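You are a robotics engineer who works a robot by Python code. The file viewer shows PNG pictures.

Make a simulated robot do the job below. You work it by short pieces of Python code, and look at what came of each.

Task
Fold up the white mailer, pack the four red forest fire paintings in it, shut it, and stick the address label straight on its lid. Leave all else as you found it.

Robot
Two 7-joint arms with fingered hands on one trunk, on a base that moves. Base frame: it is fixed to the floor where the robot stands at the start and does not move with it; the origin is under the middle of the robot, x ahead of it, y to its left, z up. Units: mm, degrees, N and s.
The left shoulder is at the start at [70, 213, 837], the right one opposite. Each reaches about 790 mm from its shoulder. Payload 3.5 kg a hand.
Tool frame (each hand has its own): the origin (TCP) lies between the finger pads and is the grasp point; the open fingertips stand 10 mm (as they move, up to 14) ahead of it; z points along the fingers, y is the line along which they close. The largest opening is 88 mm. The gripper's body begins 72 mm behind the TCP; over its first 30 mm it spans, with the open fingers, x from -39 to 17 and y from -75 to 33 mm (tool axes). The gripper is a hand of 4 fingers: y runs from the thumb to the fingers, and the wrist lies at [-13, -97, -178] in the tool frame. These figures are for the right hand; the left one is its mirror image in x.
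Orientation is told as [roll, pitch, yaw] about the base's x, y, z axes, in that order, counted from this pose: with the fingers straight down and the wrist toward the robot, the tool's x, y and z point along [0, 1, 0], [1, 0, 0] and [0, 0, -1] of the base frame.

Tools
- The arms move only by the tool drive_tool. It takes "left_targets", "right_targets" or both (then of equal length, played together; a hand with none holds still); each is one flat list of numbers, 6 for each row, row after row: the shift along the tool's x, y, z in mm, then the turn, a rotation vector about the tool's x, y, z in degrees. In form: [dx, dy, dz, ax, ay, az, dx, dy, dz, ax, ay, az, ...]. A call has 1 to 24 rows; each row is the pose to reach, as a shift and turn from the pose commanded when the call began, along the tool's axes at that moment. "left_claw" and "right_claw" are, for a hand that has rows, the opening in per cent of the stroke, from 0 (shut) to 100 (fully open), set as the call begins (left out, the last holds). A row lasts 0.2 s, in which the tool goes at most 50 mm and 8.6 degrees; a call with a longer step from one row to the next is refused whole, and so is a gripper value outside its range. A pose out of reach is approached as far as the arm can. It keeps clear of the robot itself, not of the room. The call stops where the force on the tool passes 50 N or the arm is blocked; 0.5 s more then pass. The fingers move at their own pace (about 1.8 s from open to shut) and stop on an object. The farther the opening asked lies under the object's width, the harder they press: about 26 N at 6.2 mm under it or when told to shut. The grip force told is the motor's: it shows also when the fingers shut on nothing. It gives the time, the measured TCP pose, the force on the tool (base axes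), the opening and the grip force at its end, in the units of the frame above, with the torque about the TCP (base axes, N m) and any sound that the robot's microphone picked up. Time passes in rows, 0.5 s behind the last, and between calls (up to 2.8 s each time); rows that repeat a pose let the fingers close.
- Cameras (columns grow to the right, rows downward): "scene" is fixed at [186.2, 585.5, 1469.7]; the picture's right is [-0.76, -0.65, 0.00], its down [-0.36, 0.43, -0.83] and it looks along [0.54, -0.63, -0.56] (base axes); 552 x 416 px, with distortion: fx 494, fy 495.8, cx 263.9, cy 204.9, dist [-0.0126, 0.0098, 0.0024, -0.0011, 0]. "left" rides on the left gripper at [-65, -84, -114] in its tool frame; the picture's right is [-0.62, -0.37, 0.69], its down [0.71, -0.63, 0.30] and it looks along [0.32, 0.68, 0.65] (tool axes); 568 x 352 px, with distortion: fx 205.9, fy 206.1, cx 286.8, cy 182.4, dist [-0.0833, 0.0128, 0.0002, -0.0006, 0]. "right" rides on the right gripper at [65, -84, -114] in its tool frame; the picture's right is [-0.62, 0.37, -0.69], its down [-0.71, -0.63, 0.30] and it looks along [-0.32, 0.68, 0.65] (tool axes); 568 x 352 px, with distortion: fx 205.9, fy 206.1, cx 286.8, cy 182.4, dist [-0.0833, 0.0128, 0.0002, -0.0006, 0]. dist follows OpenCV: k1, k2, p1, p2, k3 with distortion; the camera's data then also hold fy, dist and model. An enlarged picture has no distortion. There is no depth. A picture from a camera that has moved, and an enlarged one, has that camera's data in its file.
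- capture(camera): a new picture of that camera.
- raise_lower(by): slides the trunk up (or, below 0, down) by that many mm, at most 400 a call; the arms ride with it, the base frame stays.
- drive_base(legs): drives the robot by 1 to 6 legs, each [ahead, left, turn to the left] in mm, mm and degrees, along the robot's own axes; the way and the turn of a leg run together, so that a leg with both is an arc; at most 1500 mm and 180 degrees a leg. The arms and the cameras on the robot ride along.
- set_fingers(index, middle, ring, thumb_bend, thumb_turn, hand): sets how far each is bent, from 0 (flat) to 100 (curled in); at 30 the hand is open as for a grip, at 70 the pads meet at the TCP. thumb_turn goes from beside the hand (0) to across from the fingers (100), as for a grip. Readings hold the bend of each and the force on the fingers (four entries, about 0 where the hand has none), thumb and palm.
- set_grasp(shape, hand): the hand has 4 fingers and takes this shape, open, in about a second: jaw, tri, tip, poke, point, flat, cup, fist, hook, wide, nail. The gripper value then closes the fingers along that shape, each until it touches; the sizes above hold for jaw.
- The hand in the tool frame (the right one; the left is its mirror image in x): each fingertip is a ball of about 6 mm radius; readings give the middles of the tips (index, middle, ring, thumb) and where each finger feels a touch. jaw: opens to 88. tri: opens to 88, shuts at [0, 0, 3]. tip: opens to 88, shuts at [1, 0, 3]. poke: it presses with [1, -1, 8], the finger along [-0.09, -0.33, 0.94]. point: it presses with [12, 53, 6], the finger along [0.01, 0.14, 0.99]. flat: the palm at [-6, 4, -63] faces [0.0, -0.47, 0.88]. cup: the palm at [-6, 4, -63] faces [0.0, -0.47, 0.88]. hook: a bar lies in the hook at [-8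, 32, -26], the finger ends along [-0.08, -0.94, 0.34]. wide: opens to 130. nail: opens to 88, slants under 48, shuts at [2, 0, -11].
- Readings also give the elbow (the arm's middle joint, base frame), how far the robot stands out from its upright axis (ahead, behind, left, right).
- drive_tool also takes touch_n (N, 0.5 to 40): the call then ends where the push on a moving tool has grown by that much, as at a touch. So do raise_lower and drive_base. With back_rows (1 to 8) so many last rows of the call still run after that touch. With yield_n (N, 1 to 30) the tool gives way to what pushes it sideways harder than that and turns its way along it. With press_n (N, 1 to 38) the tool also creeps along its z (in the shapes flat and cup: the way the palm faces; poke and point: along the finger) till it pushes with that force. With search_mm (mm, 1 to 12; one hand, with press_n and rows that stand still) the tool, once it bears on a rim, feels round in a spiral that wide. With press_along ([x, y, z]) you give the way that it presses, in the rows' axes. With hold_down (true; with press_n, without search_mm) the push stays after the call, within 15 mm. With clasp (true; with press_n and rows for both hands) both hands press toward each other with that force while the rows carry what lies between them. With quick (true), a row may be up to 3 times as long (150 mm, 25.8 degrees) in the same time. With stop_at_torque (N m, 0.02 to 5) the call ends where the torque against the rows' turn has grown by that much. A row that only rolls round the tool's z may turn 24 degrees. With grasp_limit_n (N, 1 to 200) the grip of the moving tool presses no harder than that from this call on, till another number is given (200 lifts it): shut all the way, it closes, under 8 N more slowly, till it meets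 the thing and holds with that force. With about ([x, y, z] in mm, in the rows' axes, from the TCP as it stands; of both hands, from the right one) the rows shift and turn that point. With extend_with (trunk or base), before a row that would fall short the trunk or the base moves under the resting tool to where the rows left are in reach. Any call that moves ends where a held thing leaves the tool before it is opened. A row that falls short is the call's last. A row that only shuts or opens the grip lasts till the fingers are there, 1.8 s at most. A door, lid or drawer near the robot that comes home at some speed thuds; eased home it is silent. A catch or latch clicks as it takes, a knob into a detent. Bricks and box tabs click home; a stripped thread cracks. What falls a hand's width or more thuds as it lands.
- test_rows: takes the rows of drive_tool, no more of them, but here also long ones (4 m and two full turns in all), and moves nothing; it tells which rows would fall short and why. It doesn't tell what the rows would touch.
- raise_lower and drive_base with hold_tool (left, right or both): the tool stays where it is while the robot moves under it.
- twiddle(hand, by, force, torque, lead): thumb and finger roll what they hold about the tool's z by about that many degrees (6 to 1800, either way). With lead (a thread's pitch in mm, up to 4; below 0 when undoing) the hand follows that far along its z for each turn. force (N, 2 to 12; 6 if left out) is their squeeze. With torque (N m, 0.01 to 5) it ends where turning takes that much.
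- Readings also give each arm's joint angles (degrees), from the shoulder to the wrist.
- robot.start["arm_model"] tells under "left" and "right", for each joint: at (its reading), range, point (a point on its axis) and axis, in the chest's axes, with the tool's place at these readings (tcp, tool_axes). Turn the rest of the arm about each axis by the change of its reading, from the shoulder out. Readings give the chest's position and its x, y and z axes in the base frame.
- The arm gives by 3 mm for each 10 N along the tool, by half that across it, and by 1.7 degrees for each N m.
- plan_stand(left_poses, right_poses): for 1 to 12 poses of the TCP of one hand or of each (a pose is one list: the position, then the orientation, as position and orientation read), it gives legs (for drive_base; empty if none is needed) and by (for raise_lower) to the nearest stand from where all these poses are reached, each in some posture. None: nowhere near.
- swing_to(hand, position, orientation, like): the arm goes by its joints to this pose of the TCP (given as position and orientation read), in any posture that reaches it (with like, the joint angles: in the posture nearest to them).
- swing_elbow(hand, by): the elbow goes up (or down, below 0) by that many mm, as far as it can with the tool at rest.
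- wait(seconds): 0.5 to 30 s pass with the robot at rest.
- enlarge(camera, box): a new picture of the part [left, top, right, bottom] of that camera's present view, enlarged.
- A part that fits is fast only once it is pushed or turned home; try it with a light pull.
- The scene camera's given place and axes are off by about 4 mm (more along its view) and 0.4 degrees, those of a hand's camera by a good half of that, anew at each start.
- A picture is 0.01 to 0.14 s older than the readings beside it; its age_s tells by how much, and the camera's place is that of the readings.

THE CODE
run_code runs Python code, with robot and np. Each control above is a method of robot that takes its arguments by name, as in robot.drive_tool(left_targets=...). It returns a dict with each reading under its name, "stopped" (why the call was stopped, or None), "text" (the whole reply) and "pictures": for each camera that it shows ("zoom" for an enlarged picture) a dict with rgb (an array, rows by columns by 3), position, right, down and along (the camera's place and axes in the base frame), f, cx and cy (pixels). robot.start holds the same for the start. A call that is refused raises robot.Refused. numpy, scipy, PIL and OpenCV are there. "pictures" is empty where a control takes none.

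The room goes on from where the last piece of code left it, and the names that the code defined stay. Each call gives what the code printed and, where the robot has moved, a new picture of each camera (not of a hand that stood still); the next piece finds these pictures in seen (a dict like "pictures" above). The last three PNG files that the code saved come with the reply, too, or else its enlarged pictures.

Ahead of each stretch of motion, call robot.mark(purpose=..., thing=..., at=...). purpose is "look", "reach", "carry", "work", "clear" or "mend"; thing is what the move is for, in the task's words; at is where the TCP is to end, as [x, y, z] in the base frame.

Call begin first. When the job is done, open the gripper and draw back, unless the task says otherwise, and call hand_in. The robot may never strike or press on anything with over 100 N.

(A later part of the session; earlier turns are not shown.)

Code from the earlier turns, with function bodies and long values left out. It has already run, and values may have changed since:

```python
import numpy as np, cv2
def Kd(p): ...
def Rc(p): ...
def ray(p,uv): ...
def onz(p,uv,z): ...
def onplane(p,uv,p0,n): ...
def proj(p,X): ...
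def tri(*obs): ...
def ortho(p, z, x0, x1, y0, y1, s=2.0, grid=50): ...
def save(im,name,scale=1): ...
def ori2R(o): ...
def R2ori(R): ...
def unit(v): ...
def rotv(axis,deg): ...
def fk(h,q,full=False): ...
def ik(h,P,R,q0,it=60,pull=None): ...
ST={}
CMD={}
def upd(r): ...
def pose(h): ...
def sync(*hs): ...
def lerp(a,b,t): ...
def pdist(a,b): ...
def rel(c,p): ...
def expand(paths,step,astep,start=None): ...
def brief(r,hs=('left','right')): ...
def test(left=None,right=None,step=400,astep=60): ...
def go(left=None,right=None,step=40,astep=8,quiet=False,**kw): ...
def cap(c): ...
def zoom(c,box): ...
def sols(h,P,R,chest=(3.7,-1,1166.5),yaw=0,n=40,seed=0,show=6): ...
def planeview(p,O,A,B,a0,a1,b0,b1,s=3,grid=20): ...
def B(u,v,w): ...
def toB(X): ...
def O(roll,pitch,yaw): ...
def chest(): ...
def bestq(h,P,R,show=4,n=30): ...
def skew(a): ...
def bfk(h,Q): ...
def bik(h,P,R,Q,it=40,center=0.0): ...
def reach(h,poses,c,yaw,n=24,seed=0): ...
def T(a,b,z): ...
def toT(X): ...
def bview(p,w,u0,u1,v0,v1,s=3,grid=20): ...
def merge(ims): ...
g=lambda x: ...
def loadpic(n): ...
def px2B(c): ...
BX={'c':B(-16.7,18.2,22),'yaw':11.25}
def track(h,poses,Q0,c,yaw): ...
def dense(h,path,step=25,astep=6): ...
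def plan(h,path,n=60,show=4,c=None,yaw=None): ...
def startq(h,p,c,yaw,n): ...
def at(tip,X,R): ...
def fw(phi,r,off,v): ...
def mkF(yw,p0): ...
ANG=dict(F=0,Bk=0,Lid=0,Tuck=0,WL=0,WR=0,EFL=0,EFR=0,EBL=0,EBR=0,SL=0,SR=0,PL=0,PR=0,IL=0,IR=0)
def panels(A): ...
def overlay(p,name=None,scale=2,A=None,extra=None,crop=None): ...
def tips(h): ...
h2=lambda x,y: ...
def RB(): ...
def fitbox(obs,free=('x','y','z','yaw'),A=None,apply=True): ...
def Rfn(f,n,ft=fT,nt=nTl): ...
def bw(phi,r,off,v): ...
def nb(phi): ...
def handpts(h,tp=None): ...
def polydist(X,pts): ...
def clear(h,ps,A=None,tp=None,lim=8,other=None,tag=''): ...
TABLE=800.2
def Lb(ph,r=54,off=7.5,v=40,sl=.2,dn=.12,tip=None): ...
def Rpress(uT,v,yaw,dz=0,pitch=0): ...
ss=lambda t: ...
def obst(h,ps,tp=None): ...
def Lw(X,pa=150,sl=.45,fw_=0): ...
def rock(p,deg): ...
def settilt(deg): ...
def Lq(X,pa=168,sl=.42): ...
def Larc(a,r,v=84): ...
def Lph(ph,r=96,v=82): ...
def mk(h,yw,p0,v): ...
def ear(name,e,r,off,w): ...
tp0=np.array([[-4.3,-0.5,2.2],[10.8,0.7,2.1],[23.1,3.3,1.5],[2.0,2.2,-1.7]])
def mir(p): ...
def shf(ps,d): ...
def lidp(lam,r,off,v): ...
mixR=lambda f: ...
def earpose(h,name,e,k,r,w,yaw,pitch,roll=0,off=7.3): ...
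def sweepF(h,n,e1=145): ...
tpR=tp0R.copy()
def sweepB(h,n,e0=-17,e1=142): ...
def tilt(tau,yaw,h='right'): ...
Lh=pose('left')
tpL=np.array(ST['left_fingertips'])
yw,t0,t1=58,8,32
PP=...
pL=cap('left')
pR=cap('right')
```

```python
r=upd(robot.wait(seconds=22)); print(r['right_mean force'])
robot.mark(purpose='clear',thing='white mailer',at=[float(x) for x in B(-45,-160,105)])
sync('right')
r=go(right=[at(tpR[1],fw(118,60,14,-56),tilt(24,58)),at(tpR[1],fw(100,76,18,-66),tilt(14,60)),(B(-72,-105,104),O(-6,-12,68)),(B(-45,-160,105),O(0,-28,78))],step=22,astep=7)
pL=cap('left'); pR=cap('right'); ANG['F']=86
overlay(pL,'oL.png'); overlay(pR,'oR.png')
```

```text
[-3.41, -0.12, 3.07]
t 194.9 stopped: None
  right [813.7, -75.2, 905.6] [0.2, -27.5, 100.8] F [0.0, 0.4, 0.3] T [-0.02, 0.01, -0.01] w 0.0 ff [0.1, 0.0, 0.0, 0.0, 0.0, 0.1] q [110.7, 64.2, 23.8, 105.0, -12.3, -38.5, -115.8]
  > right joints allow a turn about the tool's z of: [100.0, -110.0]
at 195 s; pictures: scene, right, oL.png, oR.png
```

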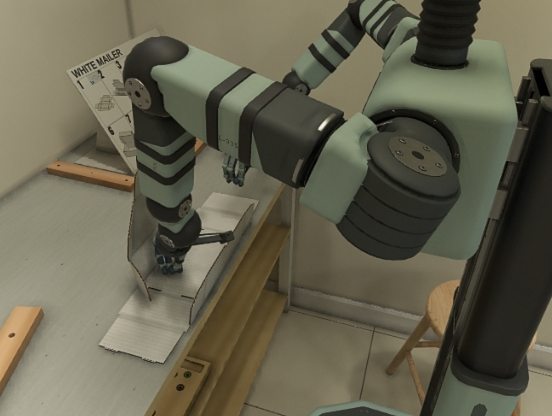

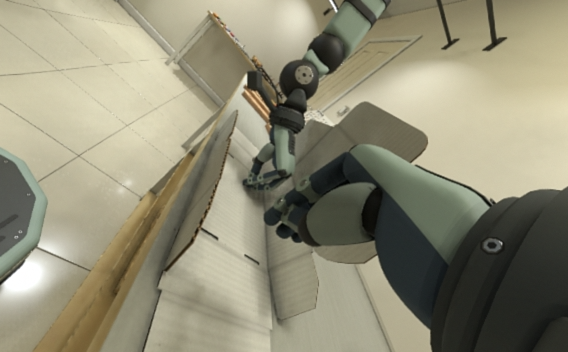

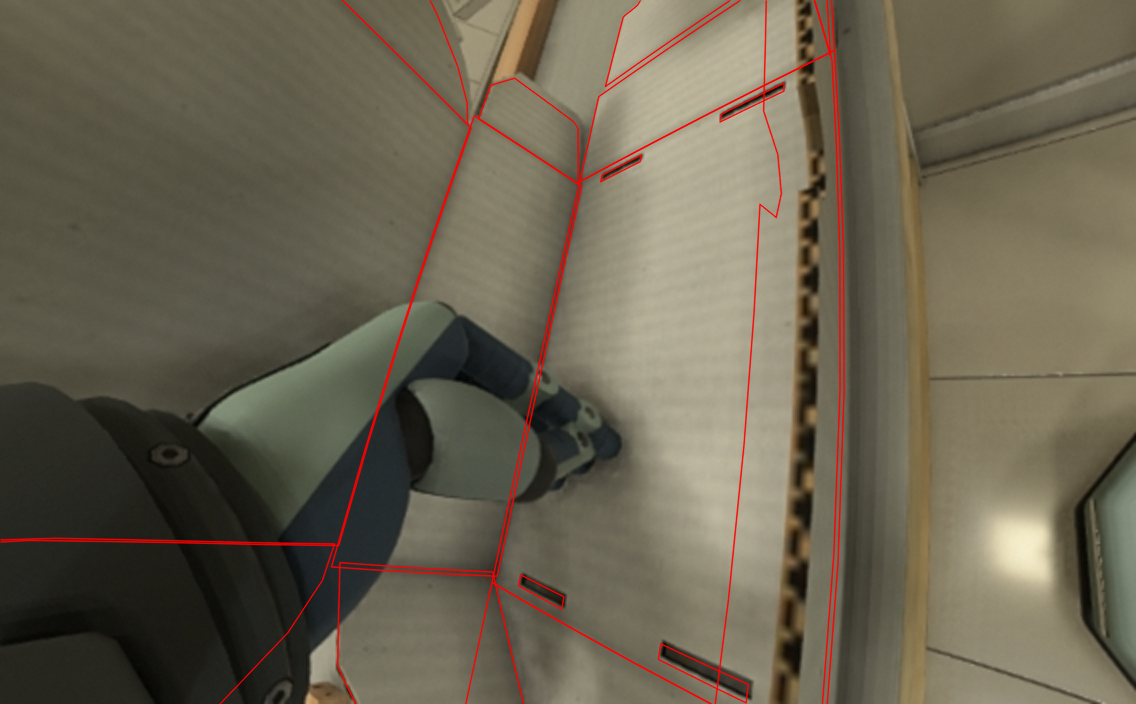

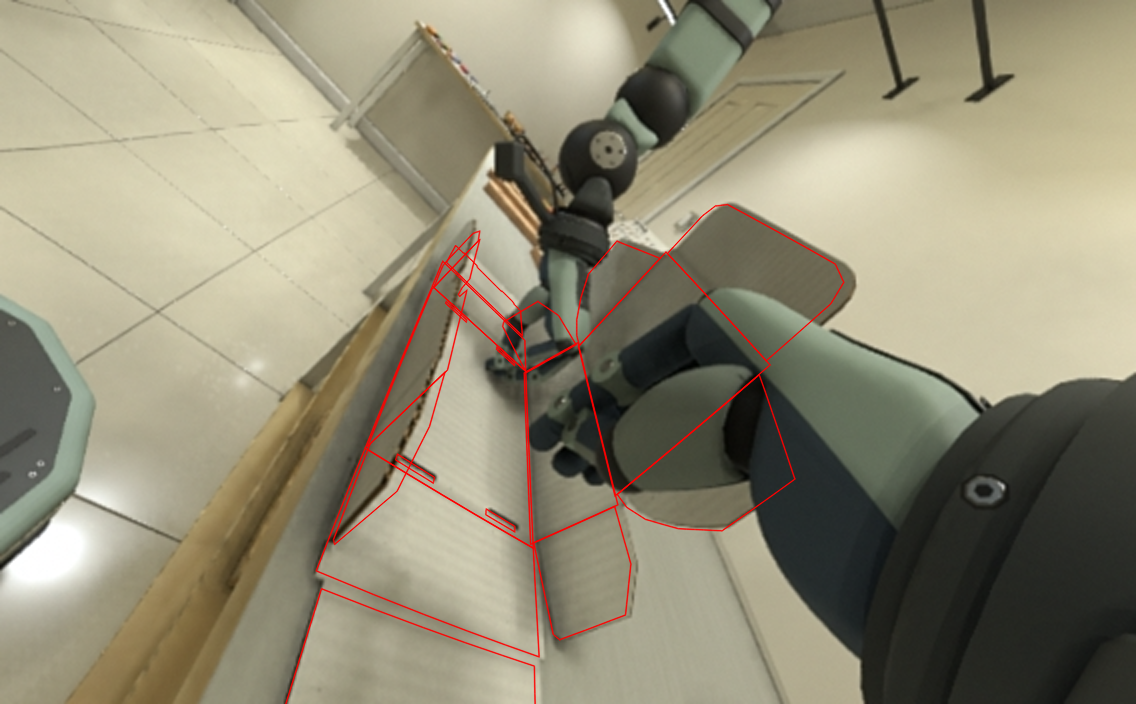

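```python
fitbox([(pL,'F',[(-135,-104.5,-1.3),(-135,104.5,-1.3)],h2(795,560)),(pL,'F',[(-135,-104.5,-1.3),(-135,104.5,-1.3)],h2(808,300))],free=('F',))
print(ST['left_contact_force'],toB(pose('left')[0]))
for pt in (0,12,20):
  for u in (-45,-50,-55,-58): clear('left',(B(u,0,13),tilt(-pt,45,'left')),tp=tp0,lim=5,tag='%d %d'%(pt,u))
# table edge seen from the left camera
for px in ((915,100),(922,370),(915,650)): print(toB(onz(pL,h2(*px),TABLE)).round(1))
```

```text
{'F': 81.1} res [0. 0.]
[0.4, -0.3, 25.5] [12.47496447 41.33470762  6.70001   ]
0 -45 {'floor:index2': 5, 'floor:middle2': 5}
0 -50 {'F:thumb1': 4, 'floor:index2': 5, 'floor:middle2': 5}
0 -55 {'F:thumb1': 0, 'F:index2': 3, 'floor:index2': 5, 'floor:middle2': 5, 'F:thumb2': 5}
0 -58 {'F:thumb1': -3, 'F:index2': 0, 'F:thumb2': 2, 'floor:index2': 5, 'floor:middle2': 5}
12 -45 {'floor:ring2': 2, 'floor:middle2': 3, 'table:ring2': 4}
12 -50 {'floor:ring2': 2, 'floor:middle2': 3, 'table:ring2': 4}
12 -55 {'floor:ring2': 2, 'floor:middle2': 3, 'F:index2': 3, 'table:ring2': 4}
12 -58 {'F:index2': 0, 'floor:ring2': 2, 'floor:middle2': 3, 'table:ring2': 4}
20 -45 {'floor:ring2': -1, 'floor:middle2': 2, 'table:ring2': 2}
20 -50 {'floor:ring2': -1, 'floor:middle2': 2, 'table:ring2': 2}
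20 -55 {'floor:ring2': -1, 'floor:middle2': 2, 'table:ring2': 2, 'F:index2': 3}
20 -58 {'floor:ring2': -1, 'F:index2': 0, 'floor:middle2': 2, 'table:ring2': 2}
[-88.3 -71.2  -2.6]
[-84.2  16.   -2.6]
[-82.7  79.2  -2.6]
at 195 s; pictures: none, as the robot has not moved
```

```python
robot.mark(purpose='work',thing='white mailer',at=[float(x) for x in B(-106,1,15)])
sync()
Rt=tilt(-10,45,'left')
Lp=[(B(8,38,16),O(0,0,-45)),(B(-48,1,15),Rt),(B(-106,1,15),Rt),(B(-106,1,15),Rt),(B(-48,25,17),O(0,0,-45)),(B(-48,25,12.5),O(0,0,-45))]
Rp=[(B(-42,-165,105),O(0,-29,79)),(B(-25,-195,98),O(0,-34,82)),(B(5,-220,85),O(0,-40,85)),(B(10,-222,82),O(0,-40,85)),(B(40,-215,62),O(0,-43,86)),(B(45,-212,58),O(0,-43,86))]
r=go(left=Lp,right=Rp,step=[8,20,12,12,24,6],astep=7)
r=go(left=[CMD['left']]*5,press_n=25,hold_down=True)
BX['c']=B(-48,0,0)
pL=cap('left'); pR=cap('right')
overlay(pL,'oL.png'); overlay(pR,'oR.png')
```

```text
off left 6.7 0.6
t 199.3 stopped: None
  left [735.9, 95.4, 810.6] [-0.1, 0.6, -22.6] F [-3.2, -0.3, 14.2] T [0.05, 0.05, 0.03] w 0.0 ff [0.0, 0.1, 0.1, 0.0, 0.0, 0.0] q [106.9, -6.6, 26.3, 112.2, 3.2, 35.0, -34.8]
  right [918.3, -89.2, 858.5] [0.0, -43.2, 107.9] F [0.5, -0.2, 0.1] T [-0.01, -0.04, 0.02] w 0.0 ff [0.0, 0.0, 0.1, 0.0, 0.0, 0.0] q [57.5, 45.2, 79.1, 40.8, -28.3, -85.5, -101.1]
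  > left joints allow a turn about the tool's z of: [130.0, -70.0]
  > right joints allow a turn about the tool's z of: [220.0, -20.0]
t 200.5 stopped: None
  left [737.1, 94.5, 810.9] [-0.1, 0.5, -22.6] F [-4.4, -0.8, 24.1] T [0.07, 0.05, 0.03] w 0.0 ff [0.0, 42.3, 0.1, 0.0, 0.1, 0.0] q [106.7, -6.7, 26.2, 111.8, 3.1, 34.9, -34.9]
  > left_mean force: [-3.64, -0.4, 23.37]
  > left_touch: [-, [5.7, 0.7, 3.4], -, -]
  > right_mean force: [0.01, 0.12, -0.03]
  > left joints allow a turn about the tool's z of: [130.0, -70.0]
at 201 s; pictures: scene, right, left, oL.png, oR.png
```

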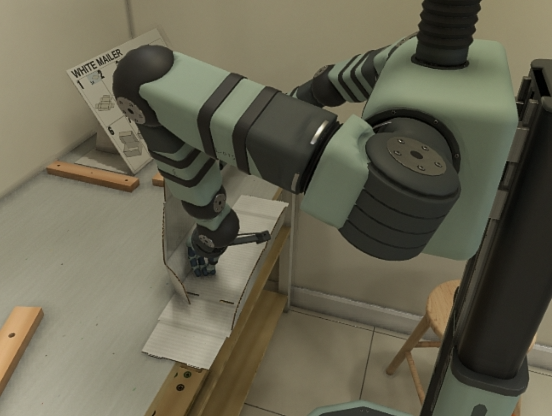

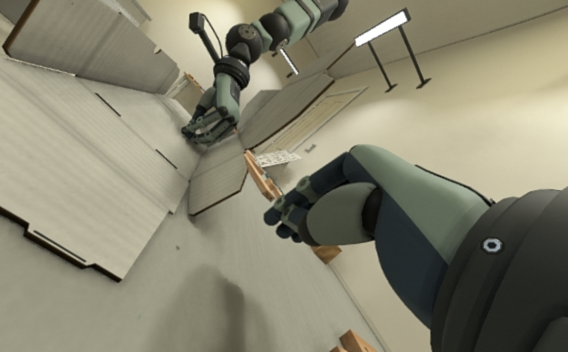

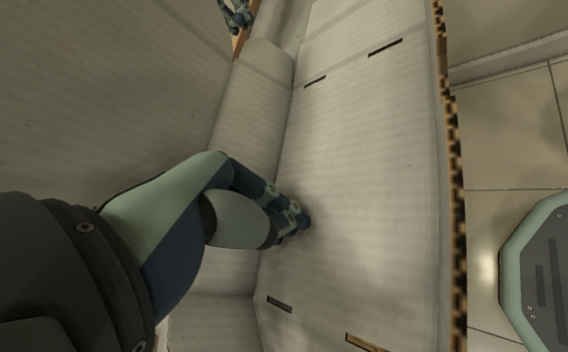

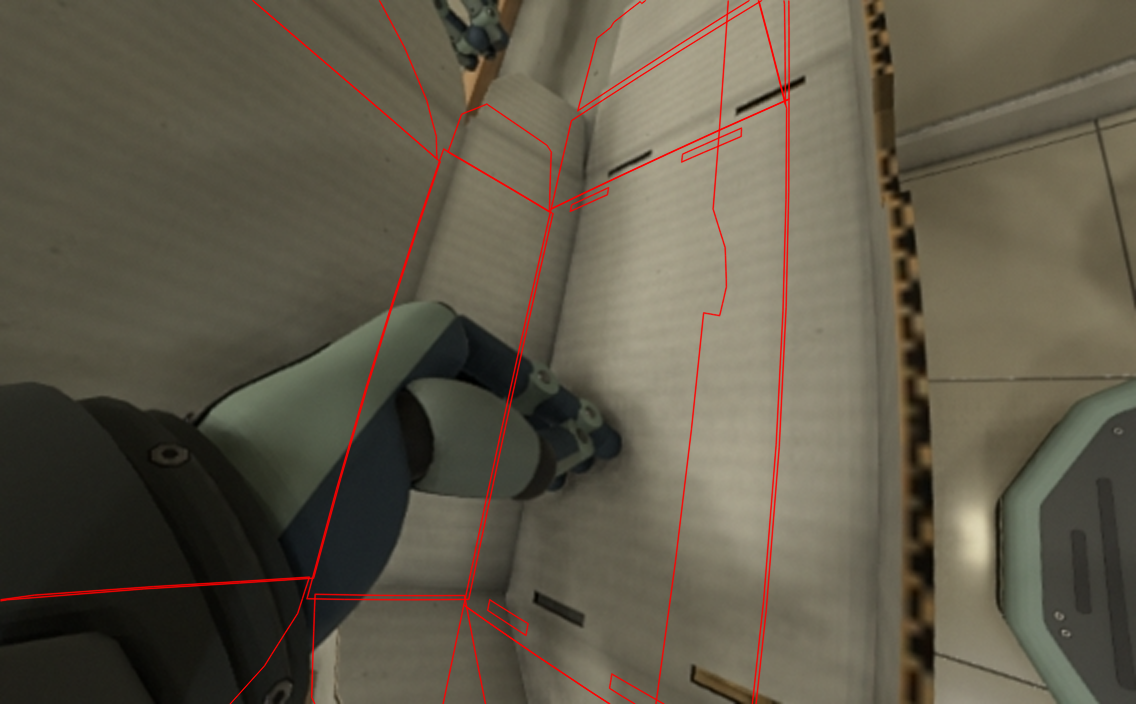

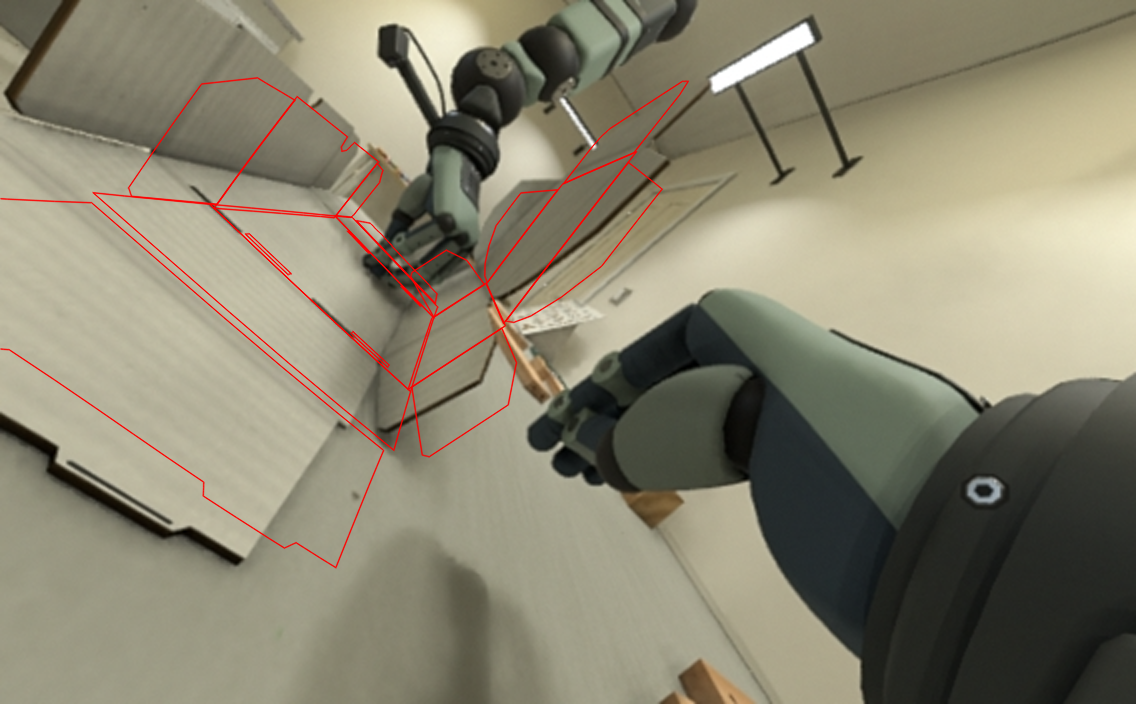

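```python
obs=[(pL,'floor',(35,-101,-.5),h2(630,164)),(pL,'floor',(-35,-101,-.5),h2(770,96)),(pL,'floor',(35,101,-.5),h2(559,609)),(pL,'floor',(-21.5,101,-.5),h2(693,674)),
(pR,'IR',(60.5,-249,0),h2(243,557)),(pR,'floor',(35,-101),h2(333,317)),(pR,'floor',(-35,-101),h2(210,207))]
c_old=BX['c'].copy(); fitbox(obs,free=('x','y','yaw')); print(toT(BX['c']),toT(c_old),toB(pose('left')[0]))
pS=cap('scene')
overlay(pL,'oL.png'); overlay(pR,'oR.png'); overlay(pS,'oS.png',scale=3,crop=(100,150,350,416))
```

```text
{'x': 730.3, 'y': 49.9, 'yaw': 23.3} res [0.3 0.7 0.4 1.1 1.4 3.2 3.5]
[ 697.34050129 -222.43095798  802.79999   ] [ 724.03697355 -209.29360113  802.79999   ] [23.92803181 38.25897717  8.10001   ]
at 201 s; pictures: oL.png, oR.png, oS.png
```

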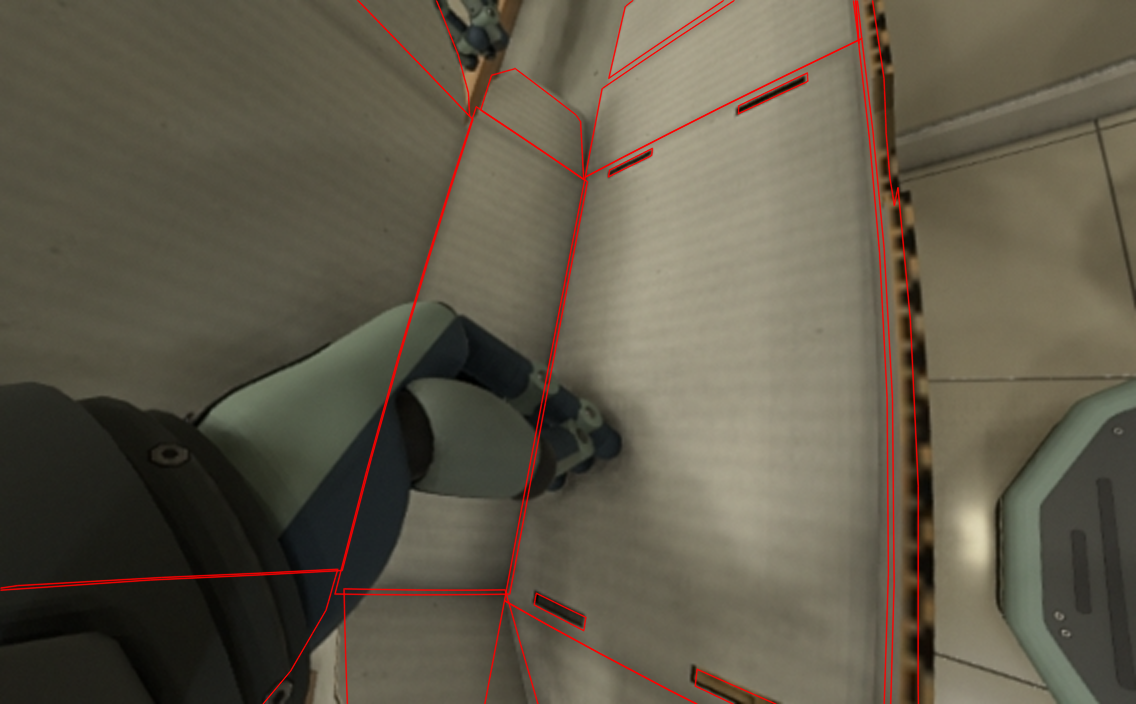

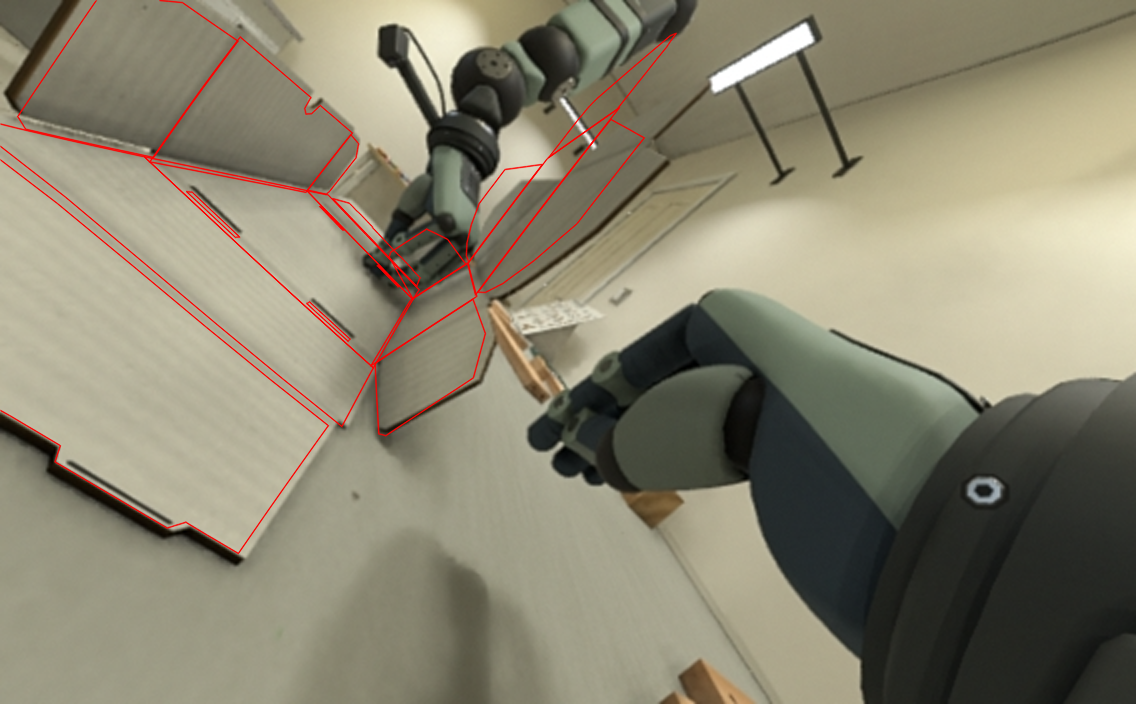

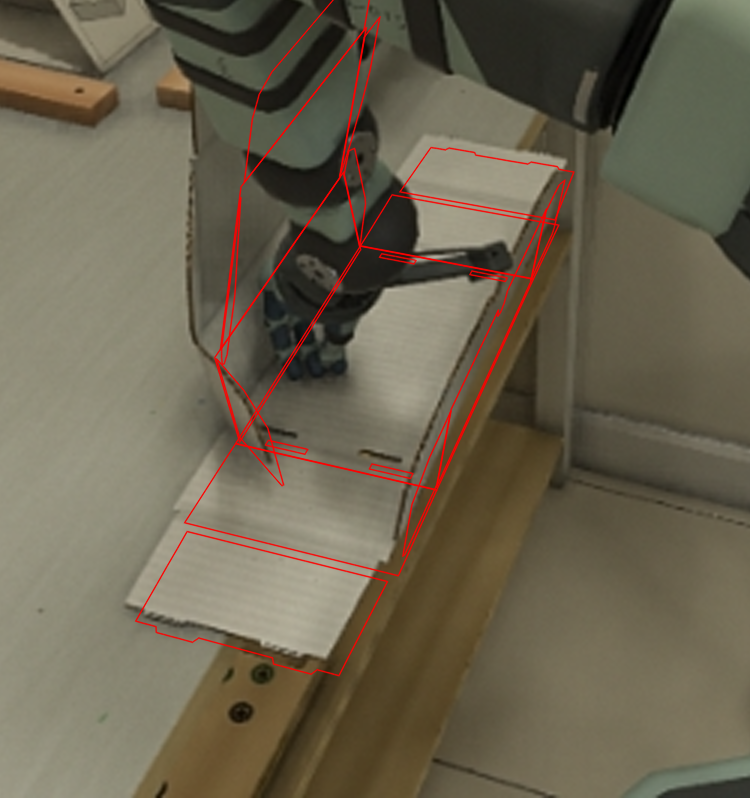

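```python
z1=zoom('right',(170,0,380,190)); z2=zoom('scene',(110,100,290,330))
print(z1['rgb'].shape,z2['rgb'].shape,ST['left_elbow'],toB(np.array(ST['left_elbow'])))
overlay(z1,'a.png',scale=1); overlay(z2,'b.png',scale=1)
clear('left',pose('left'),lim=15)
```

```text
(351, 568, 3) (417, 552, 3) [632.4, 252.2, 1261.2] [ -9.87020347 224.50896856 458.40001   ]
 {'floor:middle2': 1, 'floor:index2': 2, 'floor:ring2': 2, 'floor:thumb2': 3, 'table:middle2': 3, 'Lid:palm': 4, 'Lid:ring1': 6, 'Bk:ring1': 9, 'Bk:ring2': 9, 'Bk:palm': 12, 'Lid:middle1': 14}
at 201 s; pictures: a.png, b.png
```

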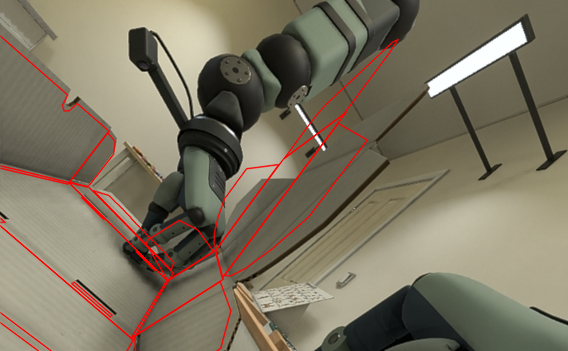

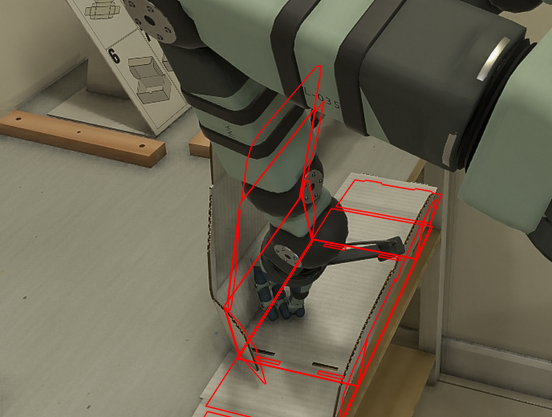

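```python
robot.mark(purpose='mend',thing='white mailer',at=[float(x) for x in pose('left')[0]])
sync('left'); P0,R0_=CMD['left']; Rn=rotv(RB()[:,1],-10)@R0_
dn=[float(x) for x in R0_.T@np.array([0,0,-1.])]
r=go(left=[(P0,Rn)]*2,astep=4,press_n=25,hold_down=True,press_along=dn)
pL=cap('left'); pR=cap('right')
overlay(pL,'oL.png'); overlay(pR,'oR.png')
Lh=pose('left'); tpL=np.array(ST['left_fingertips']); print(toB(Lh[0]))
A0=dict(ANG)
SB=sweepB('right','EBR',e0=-20); SF=sweepF('right','EFR')
for e,p in SB: clear('right',p,A={**A0,'EBR':e},tp=tpR,lim=5,other=(Lh,tpL),tag='B%d %s'%(e,toB(p[0]).round()))
for e,p in SF: clear('right',p,A={**A0,'EBR':78,'EFR':e},tp=tpR,lim=5,other=(Lh,tpL),tag='F%d %s'%(e,toB(p[0]).round()))
print(toB(pose('right')[0]))
```

```text
t 201.5 stopped: None
  left [737.5, 92.8, 809.7] [6.7, -6.6, -22.7] F [-0.2, -3.9, 26.1] T [-0.14, 0.2, 0.05] w 0.0 ff [42.7, 0.0, 0.0, 0.1, 0.1, 0.1] q [104.6, -9.5, 25.8, 114.8, 4.5, 49.9, -35.9]
  > left_touch: [[-6.0, -3.3, 0.9], -, -, -]
  > left joints allow a turn about the tool's z of: [80.0, -10.0]
[23.62311619 36.5393765   6.90001   ]
B-20 [ 110. -145.   28.] {'EBR:index2': 1, 'EBR:index1': 3}
B5 [  81. -156.   26.] {'EBR:index2': -4, 'EBR:index1': 0}
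B30 [  56. -153.   24.] {'EBR:index2': 0, 'EBR:index1': 1}
B60 [  31. -137.   22.] {'EBR:index2': -1, 'EBR:thumb2': 3}
B90 [  15. -111.   19.] {'EBR:index2': -1, 'EBR:middle2': 0, 'EBR:ring2': 0, 'EBR:thumb2': 0, 'EBR:middle1': 2, 'EBR:ring1': 5}
B115 [  4. -89.  17.] {'EBR:ring2': 0, 'EBR:middle2': 4}
B142 [ 12. -64.  17.] {'EBR:ring2': 1}
F0 [-106. -146.   21.] {'EFR:ring2': 2, 'EFR:ring1': 3}
F10 [ -89. -146.   21.] {'EFR:ring1': -5, 'EFR:ring2': -5, 'EFR:middle1': 5, 'EFR:middle2': 5}
F35 [ -68. -143.   19.] {'EFR:ring1': -3, 'EFR:ring2': -3, 'EFR:middle1': 3, 'EFR:middle2': 3}
F62 [ -51. -131.   17.] {'EFR:ring2': -1, 'EFR:ring1': 0, 'EFR:middle1': 2, 'EFR:middle2': 2}
F90 [ -41. -112.   19.] {'EFR:ring2': -1, 'EFR:index2': 0, 'EFR:middle1': 0, 'EFR:middle2': 0, 'EFR:thumb2': 0, 'EFR:ring1': 2}
F115 [-26. -95.  20.] {'EFR:index2': 1, 'EFR:thumb2': 3, 'EFR:middle2': 5}
F145 [-32. -70.  20.] {'EFR:index2': 1}
[ 115.81430385 -203.48759056   57.70001   ]
at 202 s; pictures: scene, left, oL.png, oR.png
```

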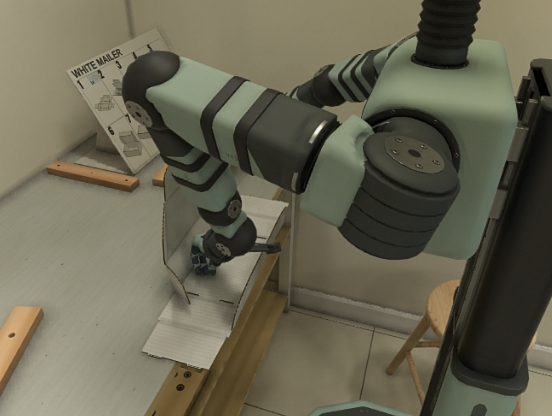

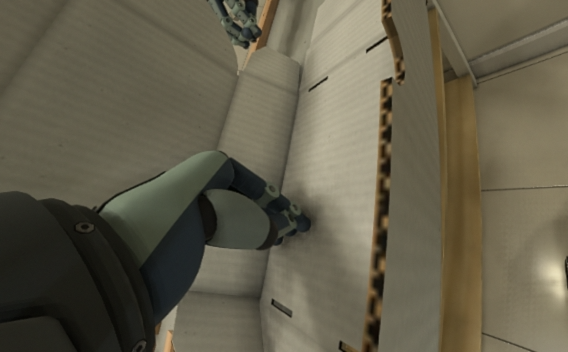

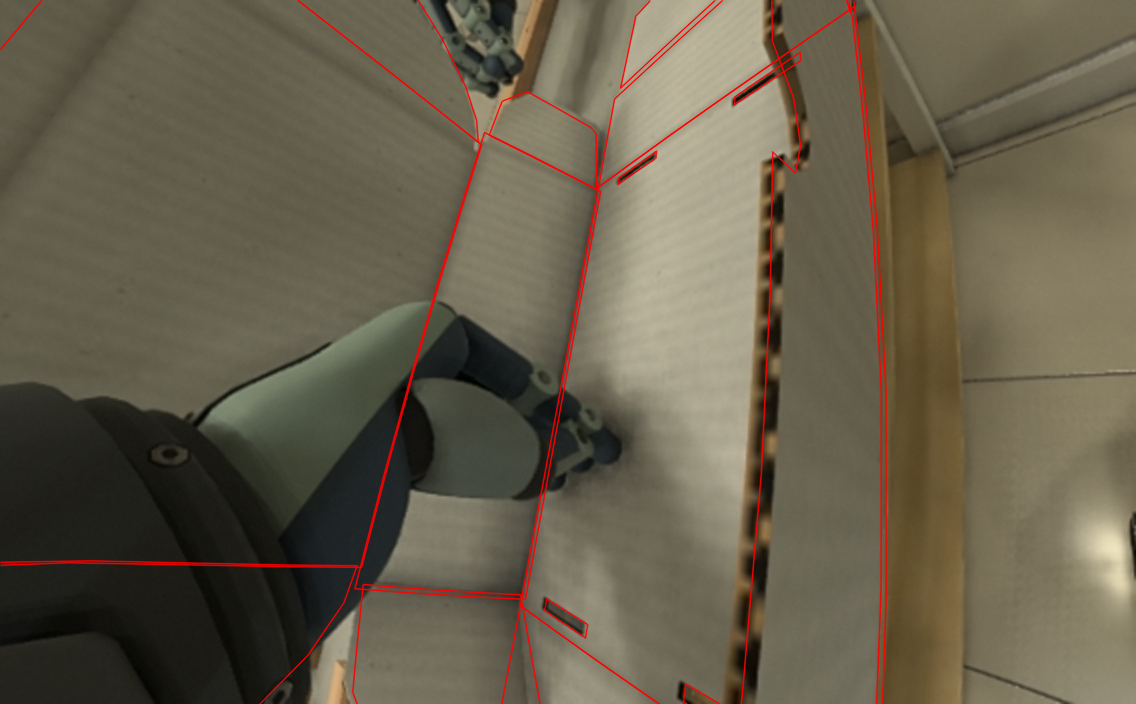

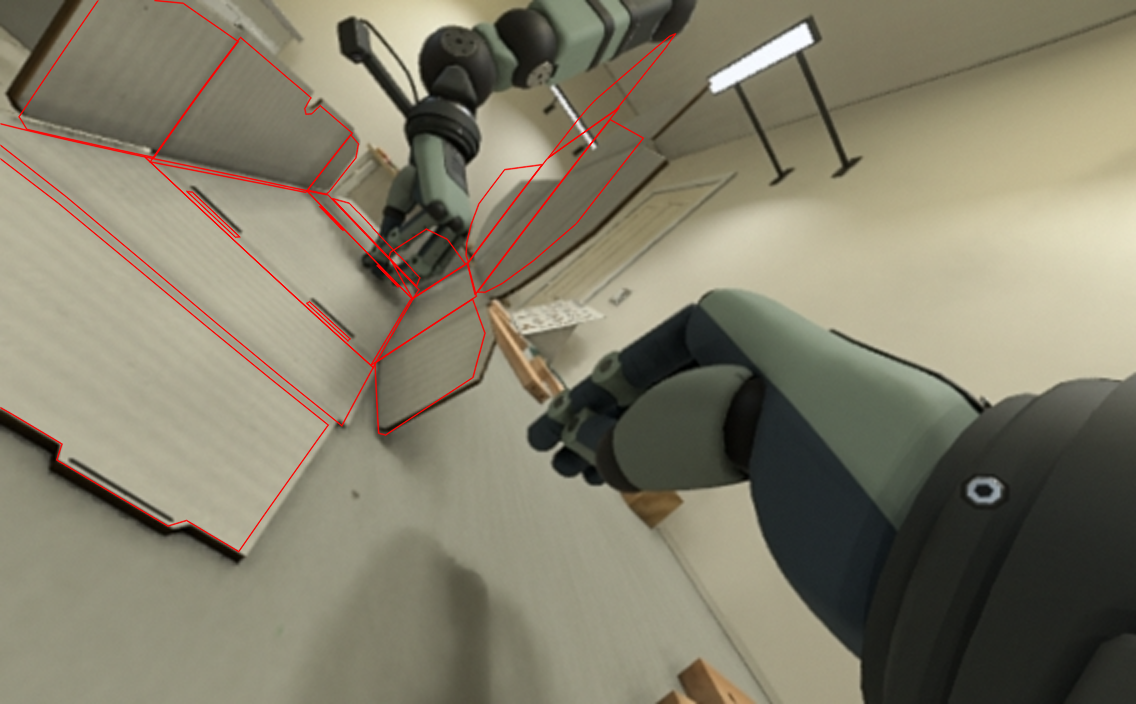

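```python
obs=[(pL,'floor',(35,-101,-.5),h2(637,169)),(pL,'floor',(35,101,-.5),h2(565,618)),
(pR,'IR',(60.5,-249,0),h2(245,553)),(pR,'floor',(35,-101),h2(333,317)),(pR,'floor',(-35,-101),h2(215,210)),
(pR,'EBR',(118,-166,-2),h2(482,381)),(pR,'EBR',(72,-165,-2),h2(385,432)),(pR,'Lid',(265,-96.8,-1),h2(654,142)),(pR,'WR',(238,-156,-1),h2(668,161)),(pR,'WL',(238,156,-1),h2(521,181)),
(pL,'Bk',(135.5,-104.5),h2(477,142)),(pL,'Lid',[(265,-96),(265,96)],h2(60,105)),(pL,'EBR',(131,-141),h2(495,100)),(pL,'EBR',(118,-166),h2(523,91))]
fitbox(obs,free=('x','y','yaw','Bk','Lid','WR','WL','EBR'))
overlay(pL,'oL.png'); overlay(pR,'oR.png')
```

```text
{'x': 730.5, 'y': 50.4, 'yaw': 23.5, 'Bk': 80.5, 'Lid': 11.0, 'WR': 0.1, 'WL': 24.4, 'EBR': -15.8} res [1.  0.  0.1 3.1 2.7 2.8 1.9 4.5 3.6 0.3 3.8 1.6 3.6 2.6]
at 202 s; pictures: oL.png, oR.png
```

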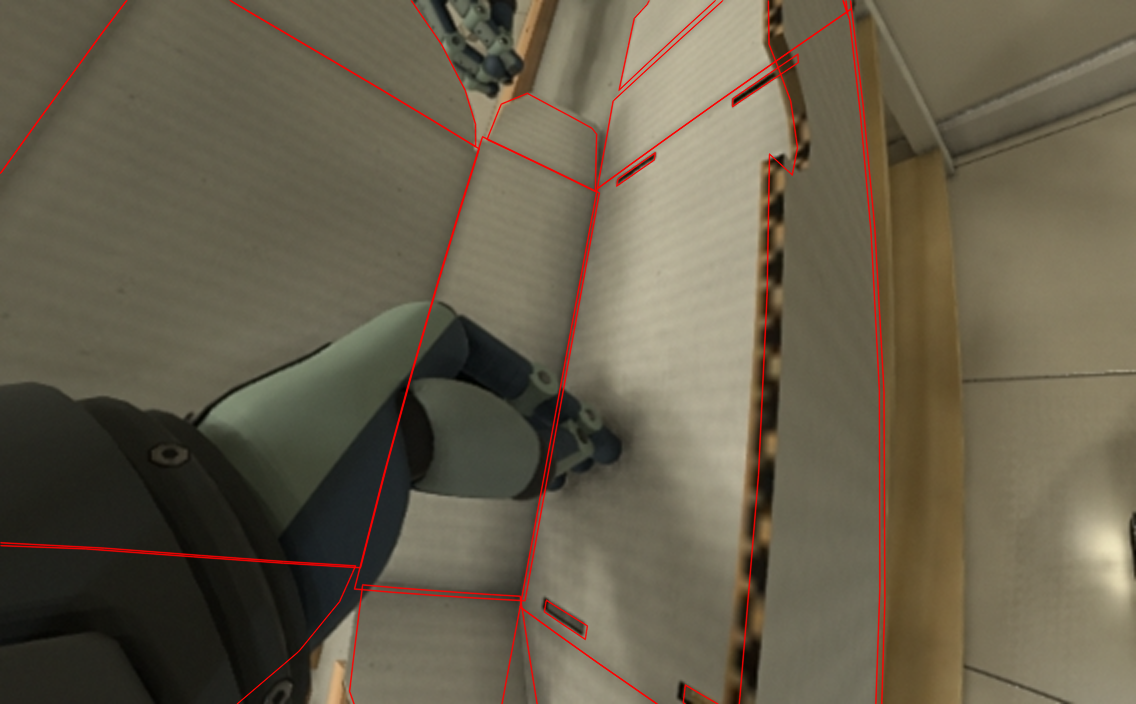

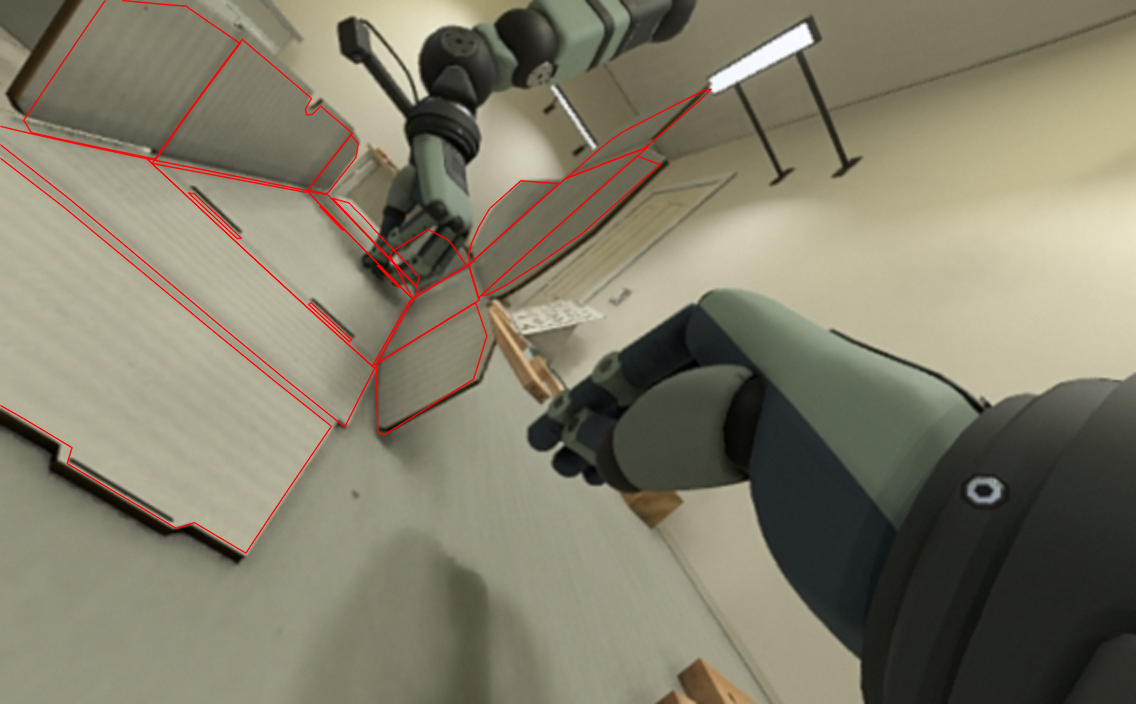

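```python
def onpanel(name,uvw,A):
    Rm,t=panels(A)['_'+name]; return B(*(Rm@np.array(uvw,float)+t))
def earpose(h,name,e,k,r,w,yaw,pitch,roll=0,off=7.3):
    s=1 if h=='right' else -1; tp=tpR*[s,1,1]; su=1 if name[1]=='B' else -1; sv=1 if name[2]=='L' else -1
    return at(tp[k],onpanel(name,(su*(67+w),sv*(103.6+r),-1.3-off),{**ANG,name:e}),O(s*roll,pitch,s*yaw))
def sweepB(h,n,e0=-17,e1=130):
    return [(e0,earpose(h,n,e0,0,50,30,86,-45,off=22)),(5,earpose(h,n,5,0,50,27,86,-45,off=14)),(30,earpose(h,n,30,0,50,23,86,-43,off=10)),(60,earpose(h,n,60,0,52,20,86,-40)),(90,earpose(h,n,90,1,42,18,82,-38)),(112,earpose(h,n,112,2,42,17,74,-38)),(e1,earpose(h,n,e1,2,46,17,64,-38))]
def sweepF(h,n,e1=130):
    return [(0,earpose(h,n,0,2,50,26,62,-35,off=20)),(10,earpose(h,n,10,2,50,24,62,-35,off=9)),(35,earpose(h,n,35,2,50,22,68,-35)),(62,earpose(h,n,62,2,50,19,75,-35)),(90,earpose(h,n,90,1,38,18,85,-35)),(112,earpose(h,n,112,0,38,17,95,-37)),(e1,earpose(h,n,e1,0,46,17,100,-38))]
SB=sweepB('right','EBR'); 
for e,p in SB: clear('right',p,A={**ANG,'EBR':e},tp=tpR,lim=5,other=(Lh,tpL),tag='B%d %s'%(e,toB(p[0]).round()))
t=test(right=[p for e,p in SB])
if 'every row' in t['text']:
    robot.mark(purpose='work',thing='white mailer',at=[float(x) for x in SB[-1][1][0]])
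    r=go(right=[p for e,p in SB],step=18,astep=7)
    ANG['EBR']=130
    pL=cap('left'); pR=cap('right')
    overlay(pL,'oL.png'); overlay(pR,'oR.png')
```

```text
B-17 [ 111. -146.   24.] {'EBR:index2': 2, 'EBR:index1': 3}
B5 [  85. -156.   26.] {'EBR:index2': -1, 'EBR:index1': 1}
B30 [  59. -153.   26.] {'EBR:index2': 1, 'EBR:index1': 2}
B60 [  34. -137.   27.] {'EBR:index2': 0, 'EBR:thumb2': 3}
B90 [  18. -111.   25.] {'EBR:index2': -1, 'EBR:middle2': 0, 'EBR:ring2': 0, 'EBR:thumb2': 0, 'EBR:middle1': 2, 'EBR:ring1': 5}
B112 [  6. -92.  22.] {'EBR:ring2': 0, 'EBR:middle2': 3}
B130 [  8. -73.  21.] {'EBR:ring2': 0, 'EBR:middle2': 4}
every row is in reach
right fingertips at the last pose, as now bent (base frame): [[763.0, -14.0, 821.0], [777.0, -16.0, 821.0], [791.0, -12.0, 825.0], [770.0, -8.0, 831.0]]
t 205.9 stopped: None
  right [767.7, -13.4, 823.6] [-0.1, -38.4, 87.0] F [-0.1, -1.0, 0.0] T [0.01, -0.06, -0.04] w 0.0 ff [0.0, 0.0, 0.7, 0.0, 0.1, 0.1] q [71.2, 57.9, 41.3, 103.4, -37.2, -19.9, -120.4]
  > left_touch: [[-5.9, -4.1, 0.1], -, -, -]
  > right_touch: [-, -, [-26.8, 17.1, -5.3], -]
  > right joints allow a turn about the tool's z of: [100.0, -120.0]
at 206 s; pictures: scene, right, oL.png, oR.png
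```

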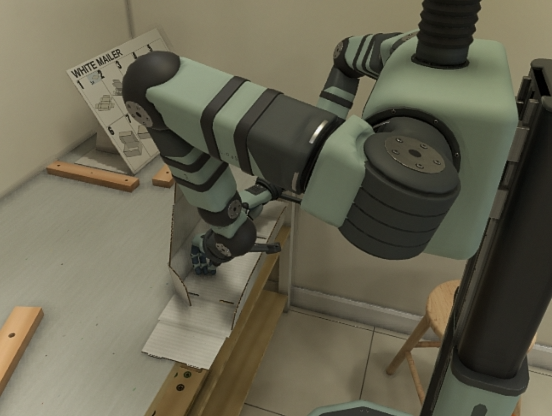

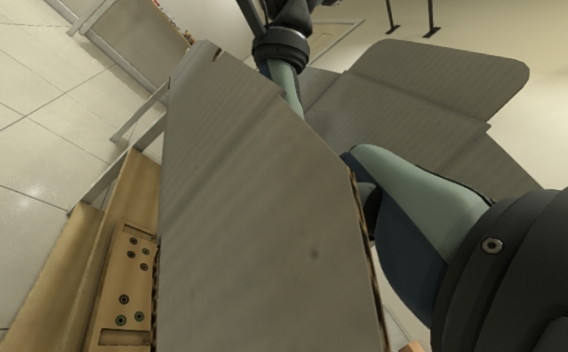

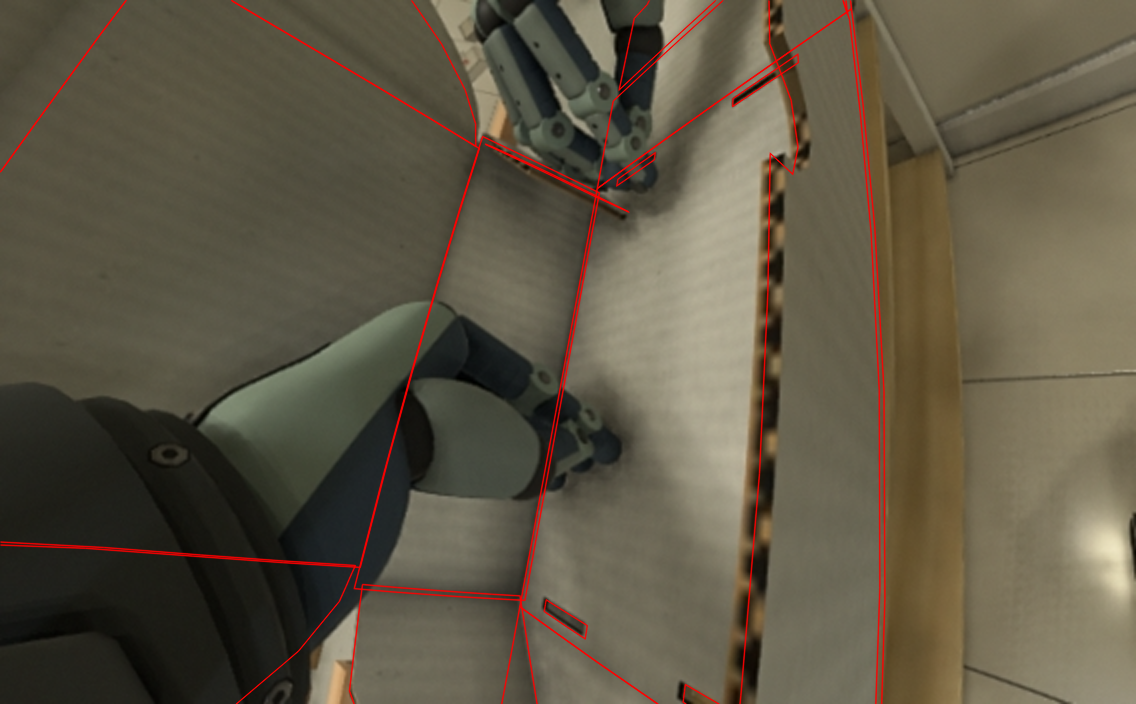

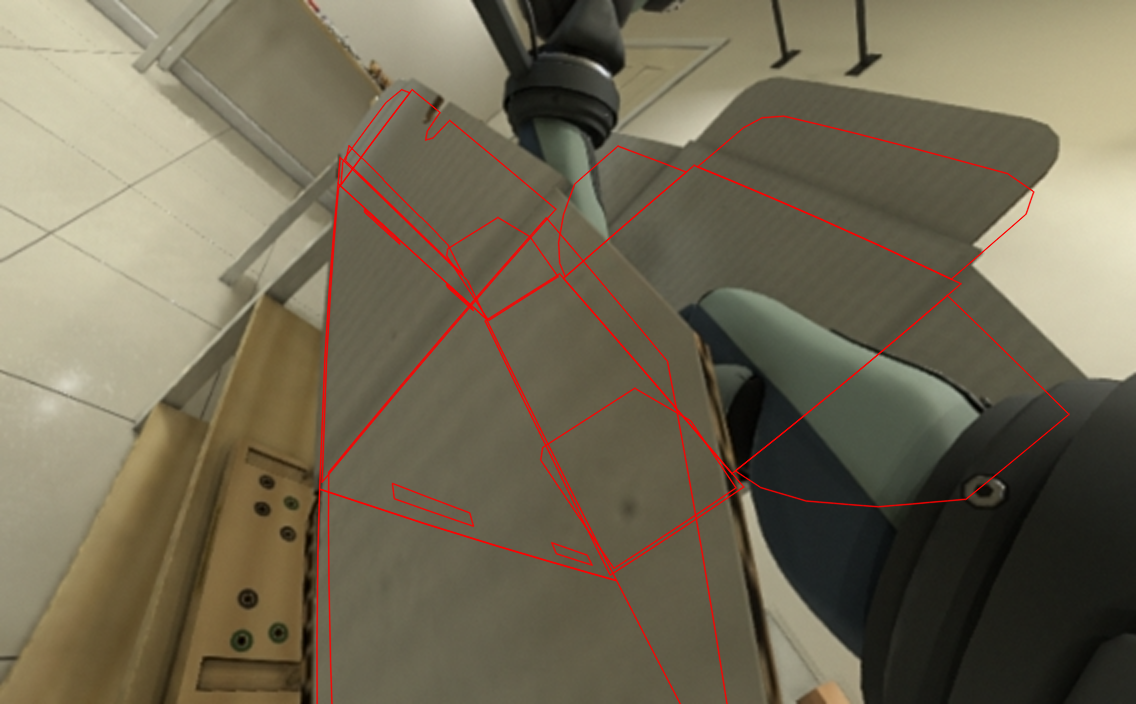

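```python
SF=sweepF('right','EFR')
way=[(B(-2,-100,24),O(0,-38,70)),(B(-8,-150,28),O(0,-37,72)),(B(-30,-192,32),O(0,-36,70)),(B(-85,-198,30),O(0,-35,64)),(B(-112,-172,26),O(0,-35,62))]
for p in dense('right',[CMD['right']]+way+[SF[0][1]],15,8)[3:]: clear('right',p,A={**ANG,'EBR':75,'Lid':24},tp=tpR,lim=6,tag=str(toB(p[0]).round()))
for e,p in SF: clear('right',p,A={**ANG,'EBR':78,'EFR':e,'Lid':24},tp=tpR,lim=5,other=(Lh,tpL),tag='F%d %s'%(e,toB(p[0]).round()))
t=test(right=way+[p for e,p in SF])
```

```text
[  -4. -112.   25.] {'EBR:ring2': -7, 'EBR:ring1': -6, 'EBR:middle2': -1, 'EBR:middle1': 4}
[  -5. -125.   26.] {'EBR:middle2': 1, 'EBR:ring2': 4}
[  -6. -138.   27.] {}
[  -8. -150.   28.] {}
[ -13. -160.   29.] {}
[ -19. -171.   30.] {}
[ -25. -182.   31.] {}
[ -30. -192.   32.] {}
[ -44. -194.   32.] {}
[ -57. -195.   31.] {}
[ -71. -197.   30.] {}
[ -85. -198.   30.] {}
[ -94. -189.   29.] {}
[-103. -181.   27.] {}
[-112. -172.   26.] {}
[-112. -159.   23.] {}
[-113. -146.   21.] {}
F0 [-113. -146.   21.] {}
F10 [ -93. -147.   22.] {'EFR:ring1': -1, 'EFR:ring2': -1}
F35 [ -71. -143.   23.] {'EFR:ring1': -2, 'EFR:ring2': -2, 'EFR:middle1': 5, 'EFR:middle2': 5}
F62 [ -53. -131.   23.] {'EFR:ring1': 0, 'EFR:ring2': 0, 'EFR:middle1': 3, 'EFR:middle2': 3}
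F90 [ -43. -112.   24.] {'EFR:ring2': -1, 'EFR:index2': 0, 'EFR:middle1': 0, 'EFR:middle2': 0, 'EFR:thumb2': 0, 'EFR:ring1': 2}
F112 [-28. -97.  23.] {'EFR:index2': 0, 'EFR:thumb2': 2, 'EFR:middle2': 4}
F130 [-26. -80.  24.] {'EFR:index2': 0, 'EFR:thumb2': 4}
every row is in reach
right fingertips at the last pose, as now bent (base frame): [[735.0, -35.0, 824.0], [750.0, -31.0, 824.0], [758.0, -19.0, 828.0], [738.0, -29.0, 831.0]]
at 206 s; pictures: scene
```

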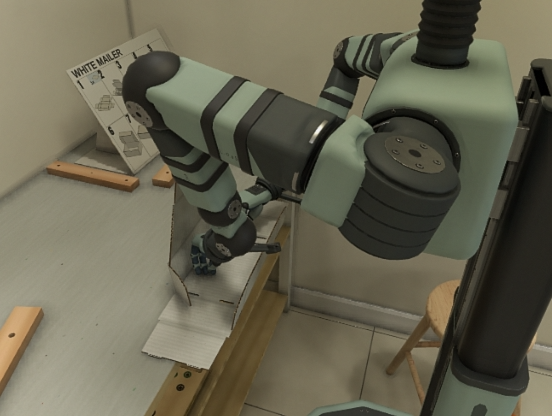

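```python
r=upd(robot.wait(seconds=2))
robot.mark(purpose='work',thing='white mailer',at=[float(x) for x in SF[-1][1][0]])
r=go(right=way+[SF[0][1]],step=25,astep=7,quiet=True); print(r['stopped'])
pR0=r['pictures']['right']; pL0=cap('left')
r=go(right=[p for e,p in SF[1:]],step=16,astep=7)
ANG['EBR']=72; ANG['Lid']=22
overlay(pL0,'a.png')
ANG['EFR']=130
pL=cap('left'); pR=cap('right')
overlay(pL,'oL.png'); overlay(pR,'oR.png')
```

```text
None
Traceback (most recent call last):
  File "code133", line 5, in <module>
    pR0=r['pictures']['right']; pL0=cap('left')
        ~~~~~~~~~~~~~^^^^^^^^^
KeyError: 'right'
at 211 s; pictures: scene, right
```

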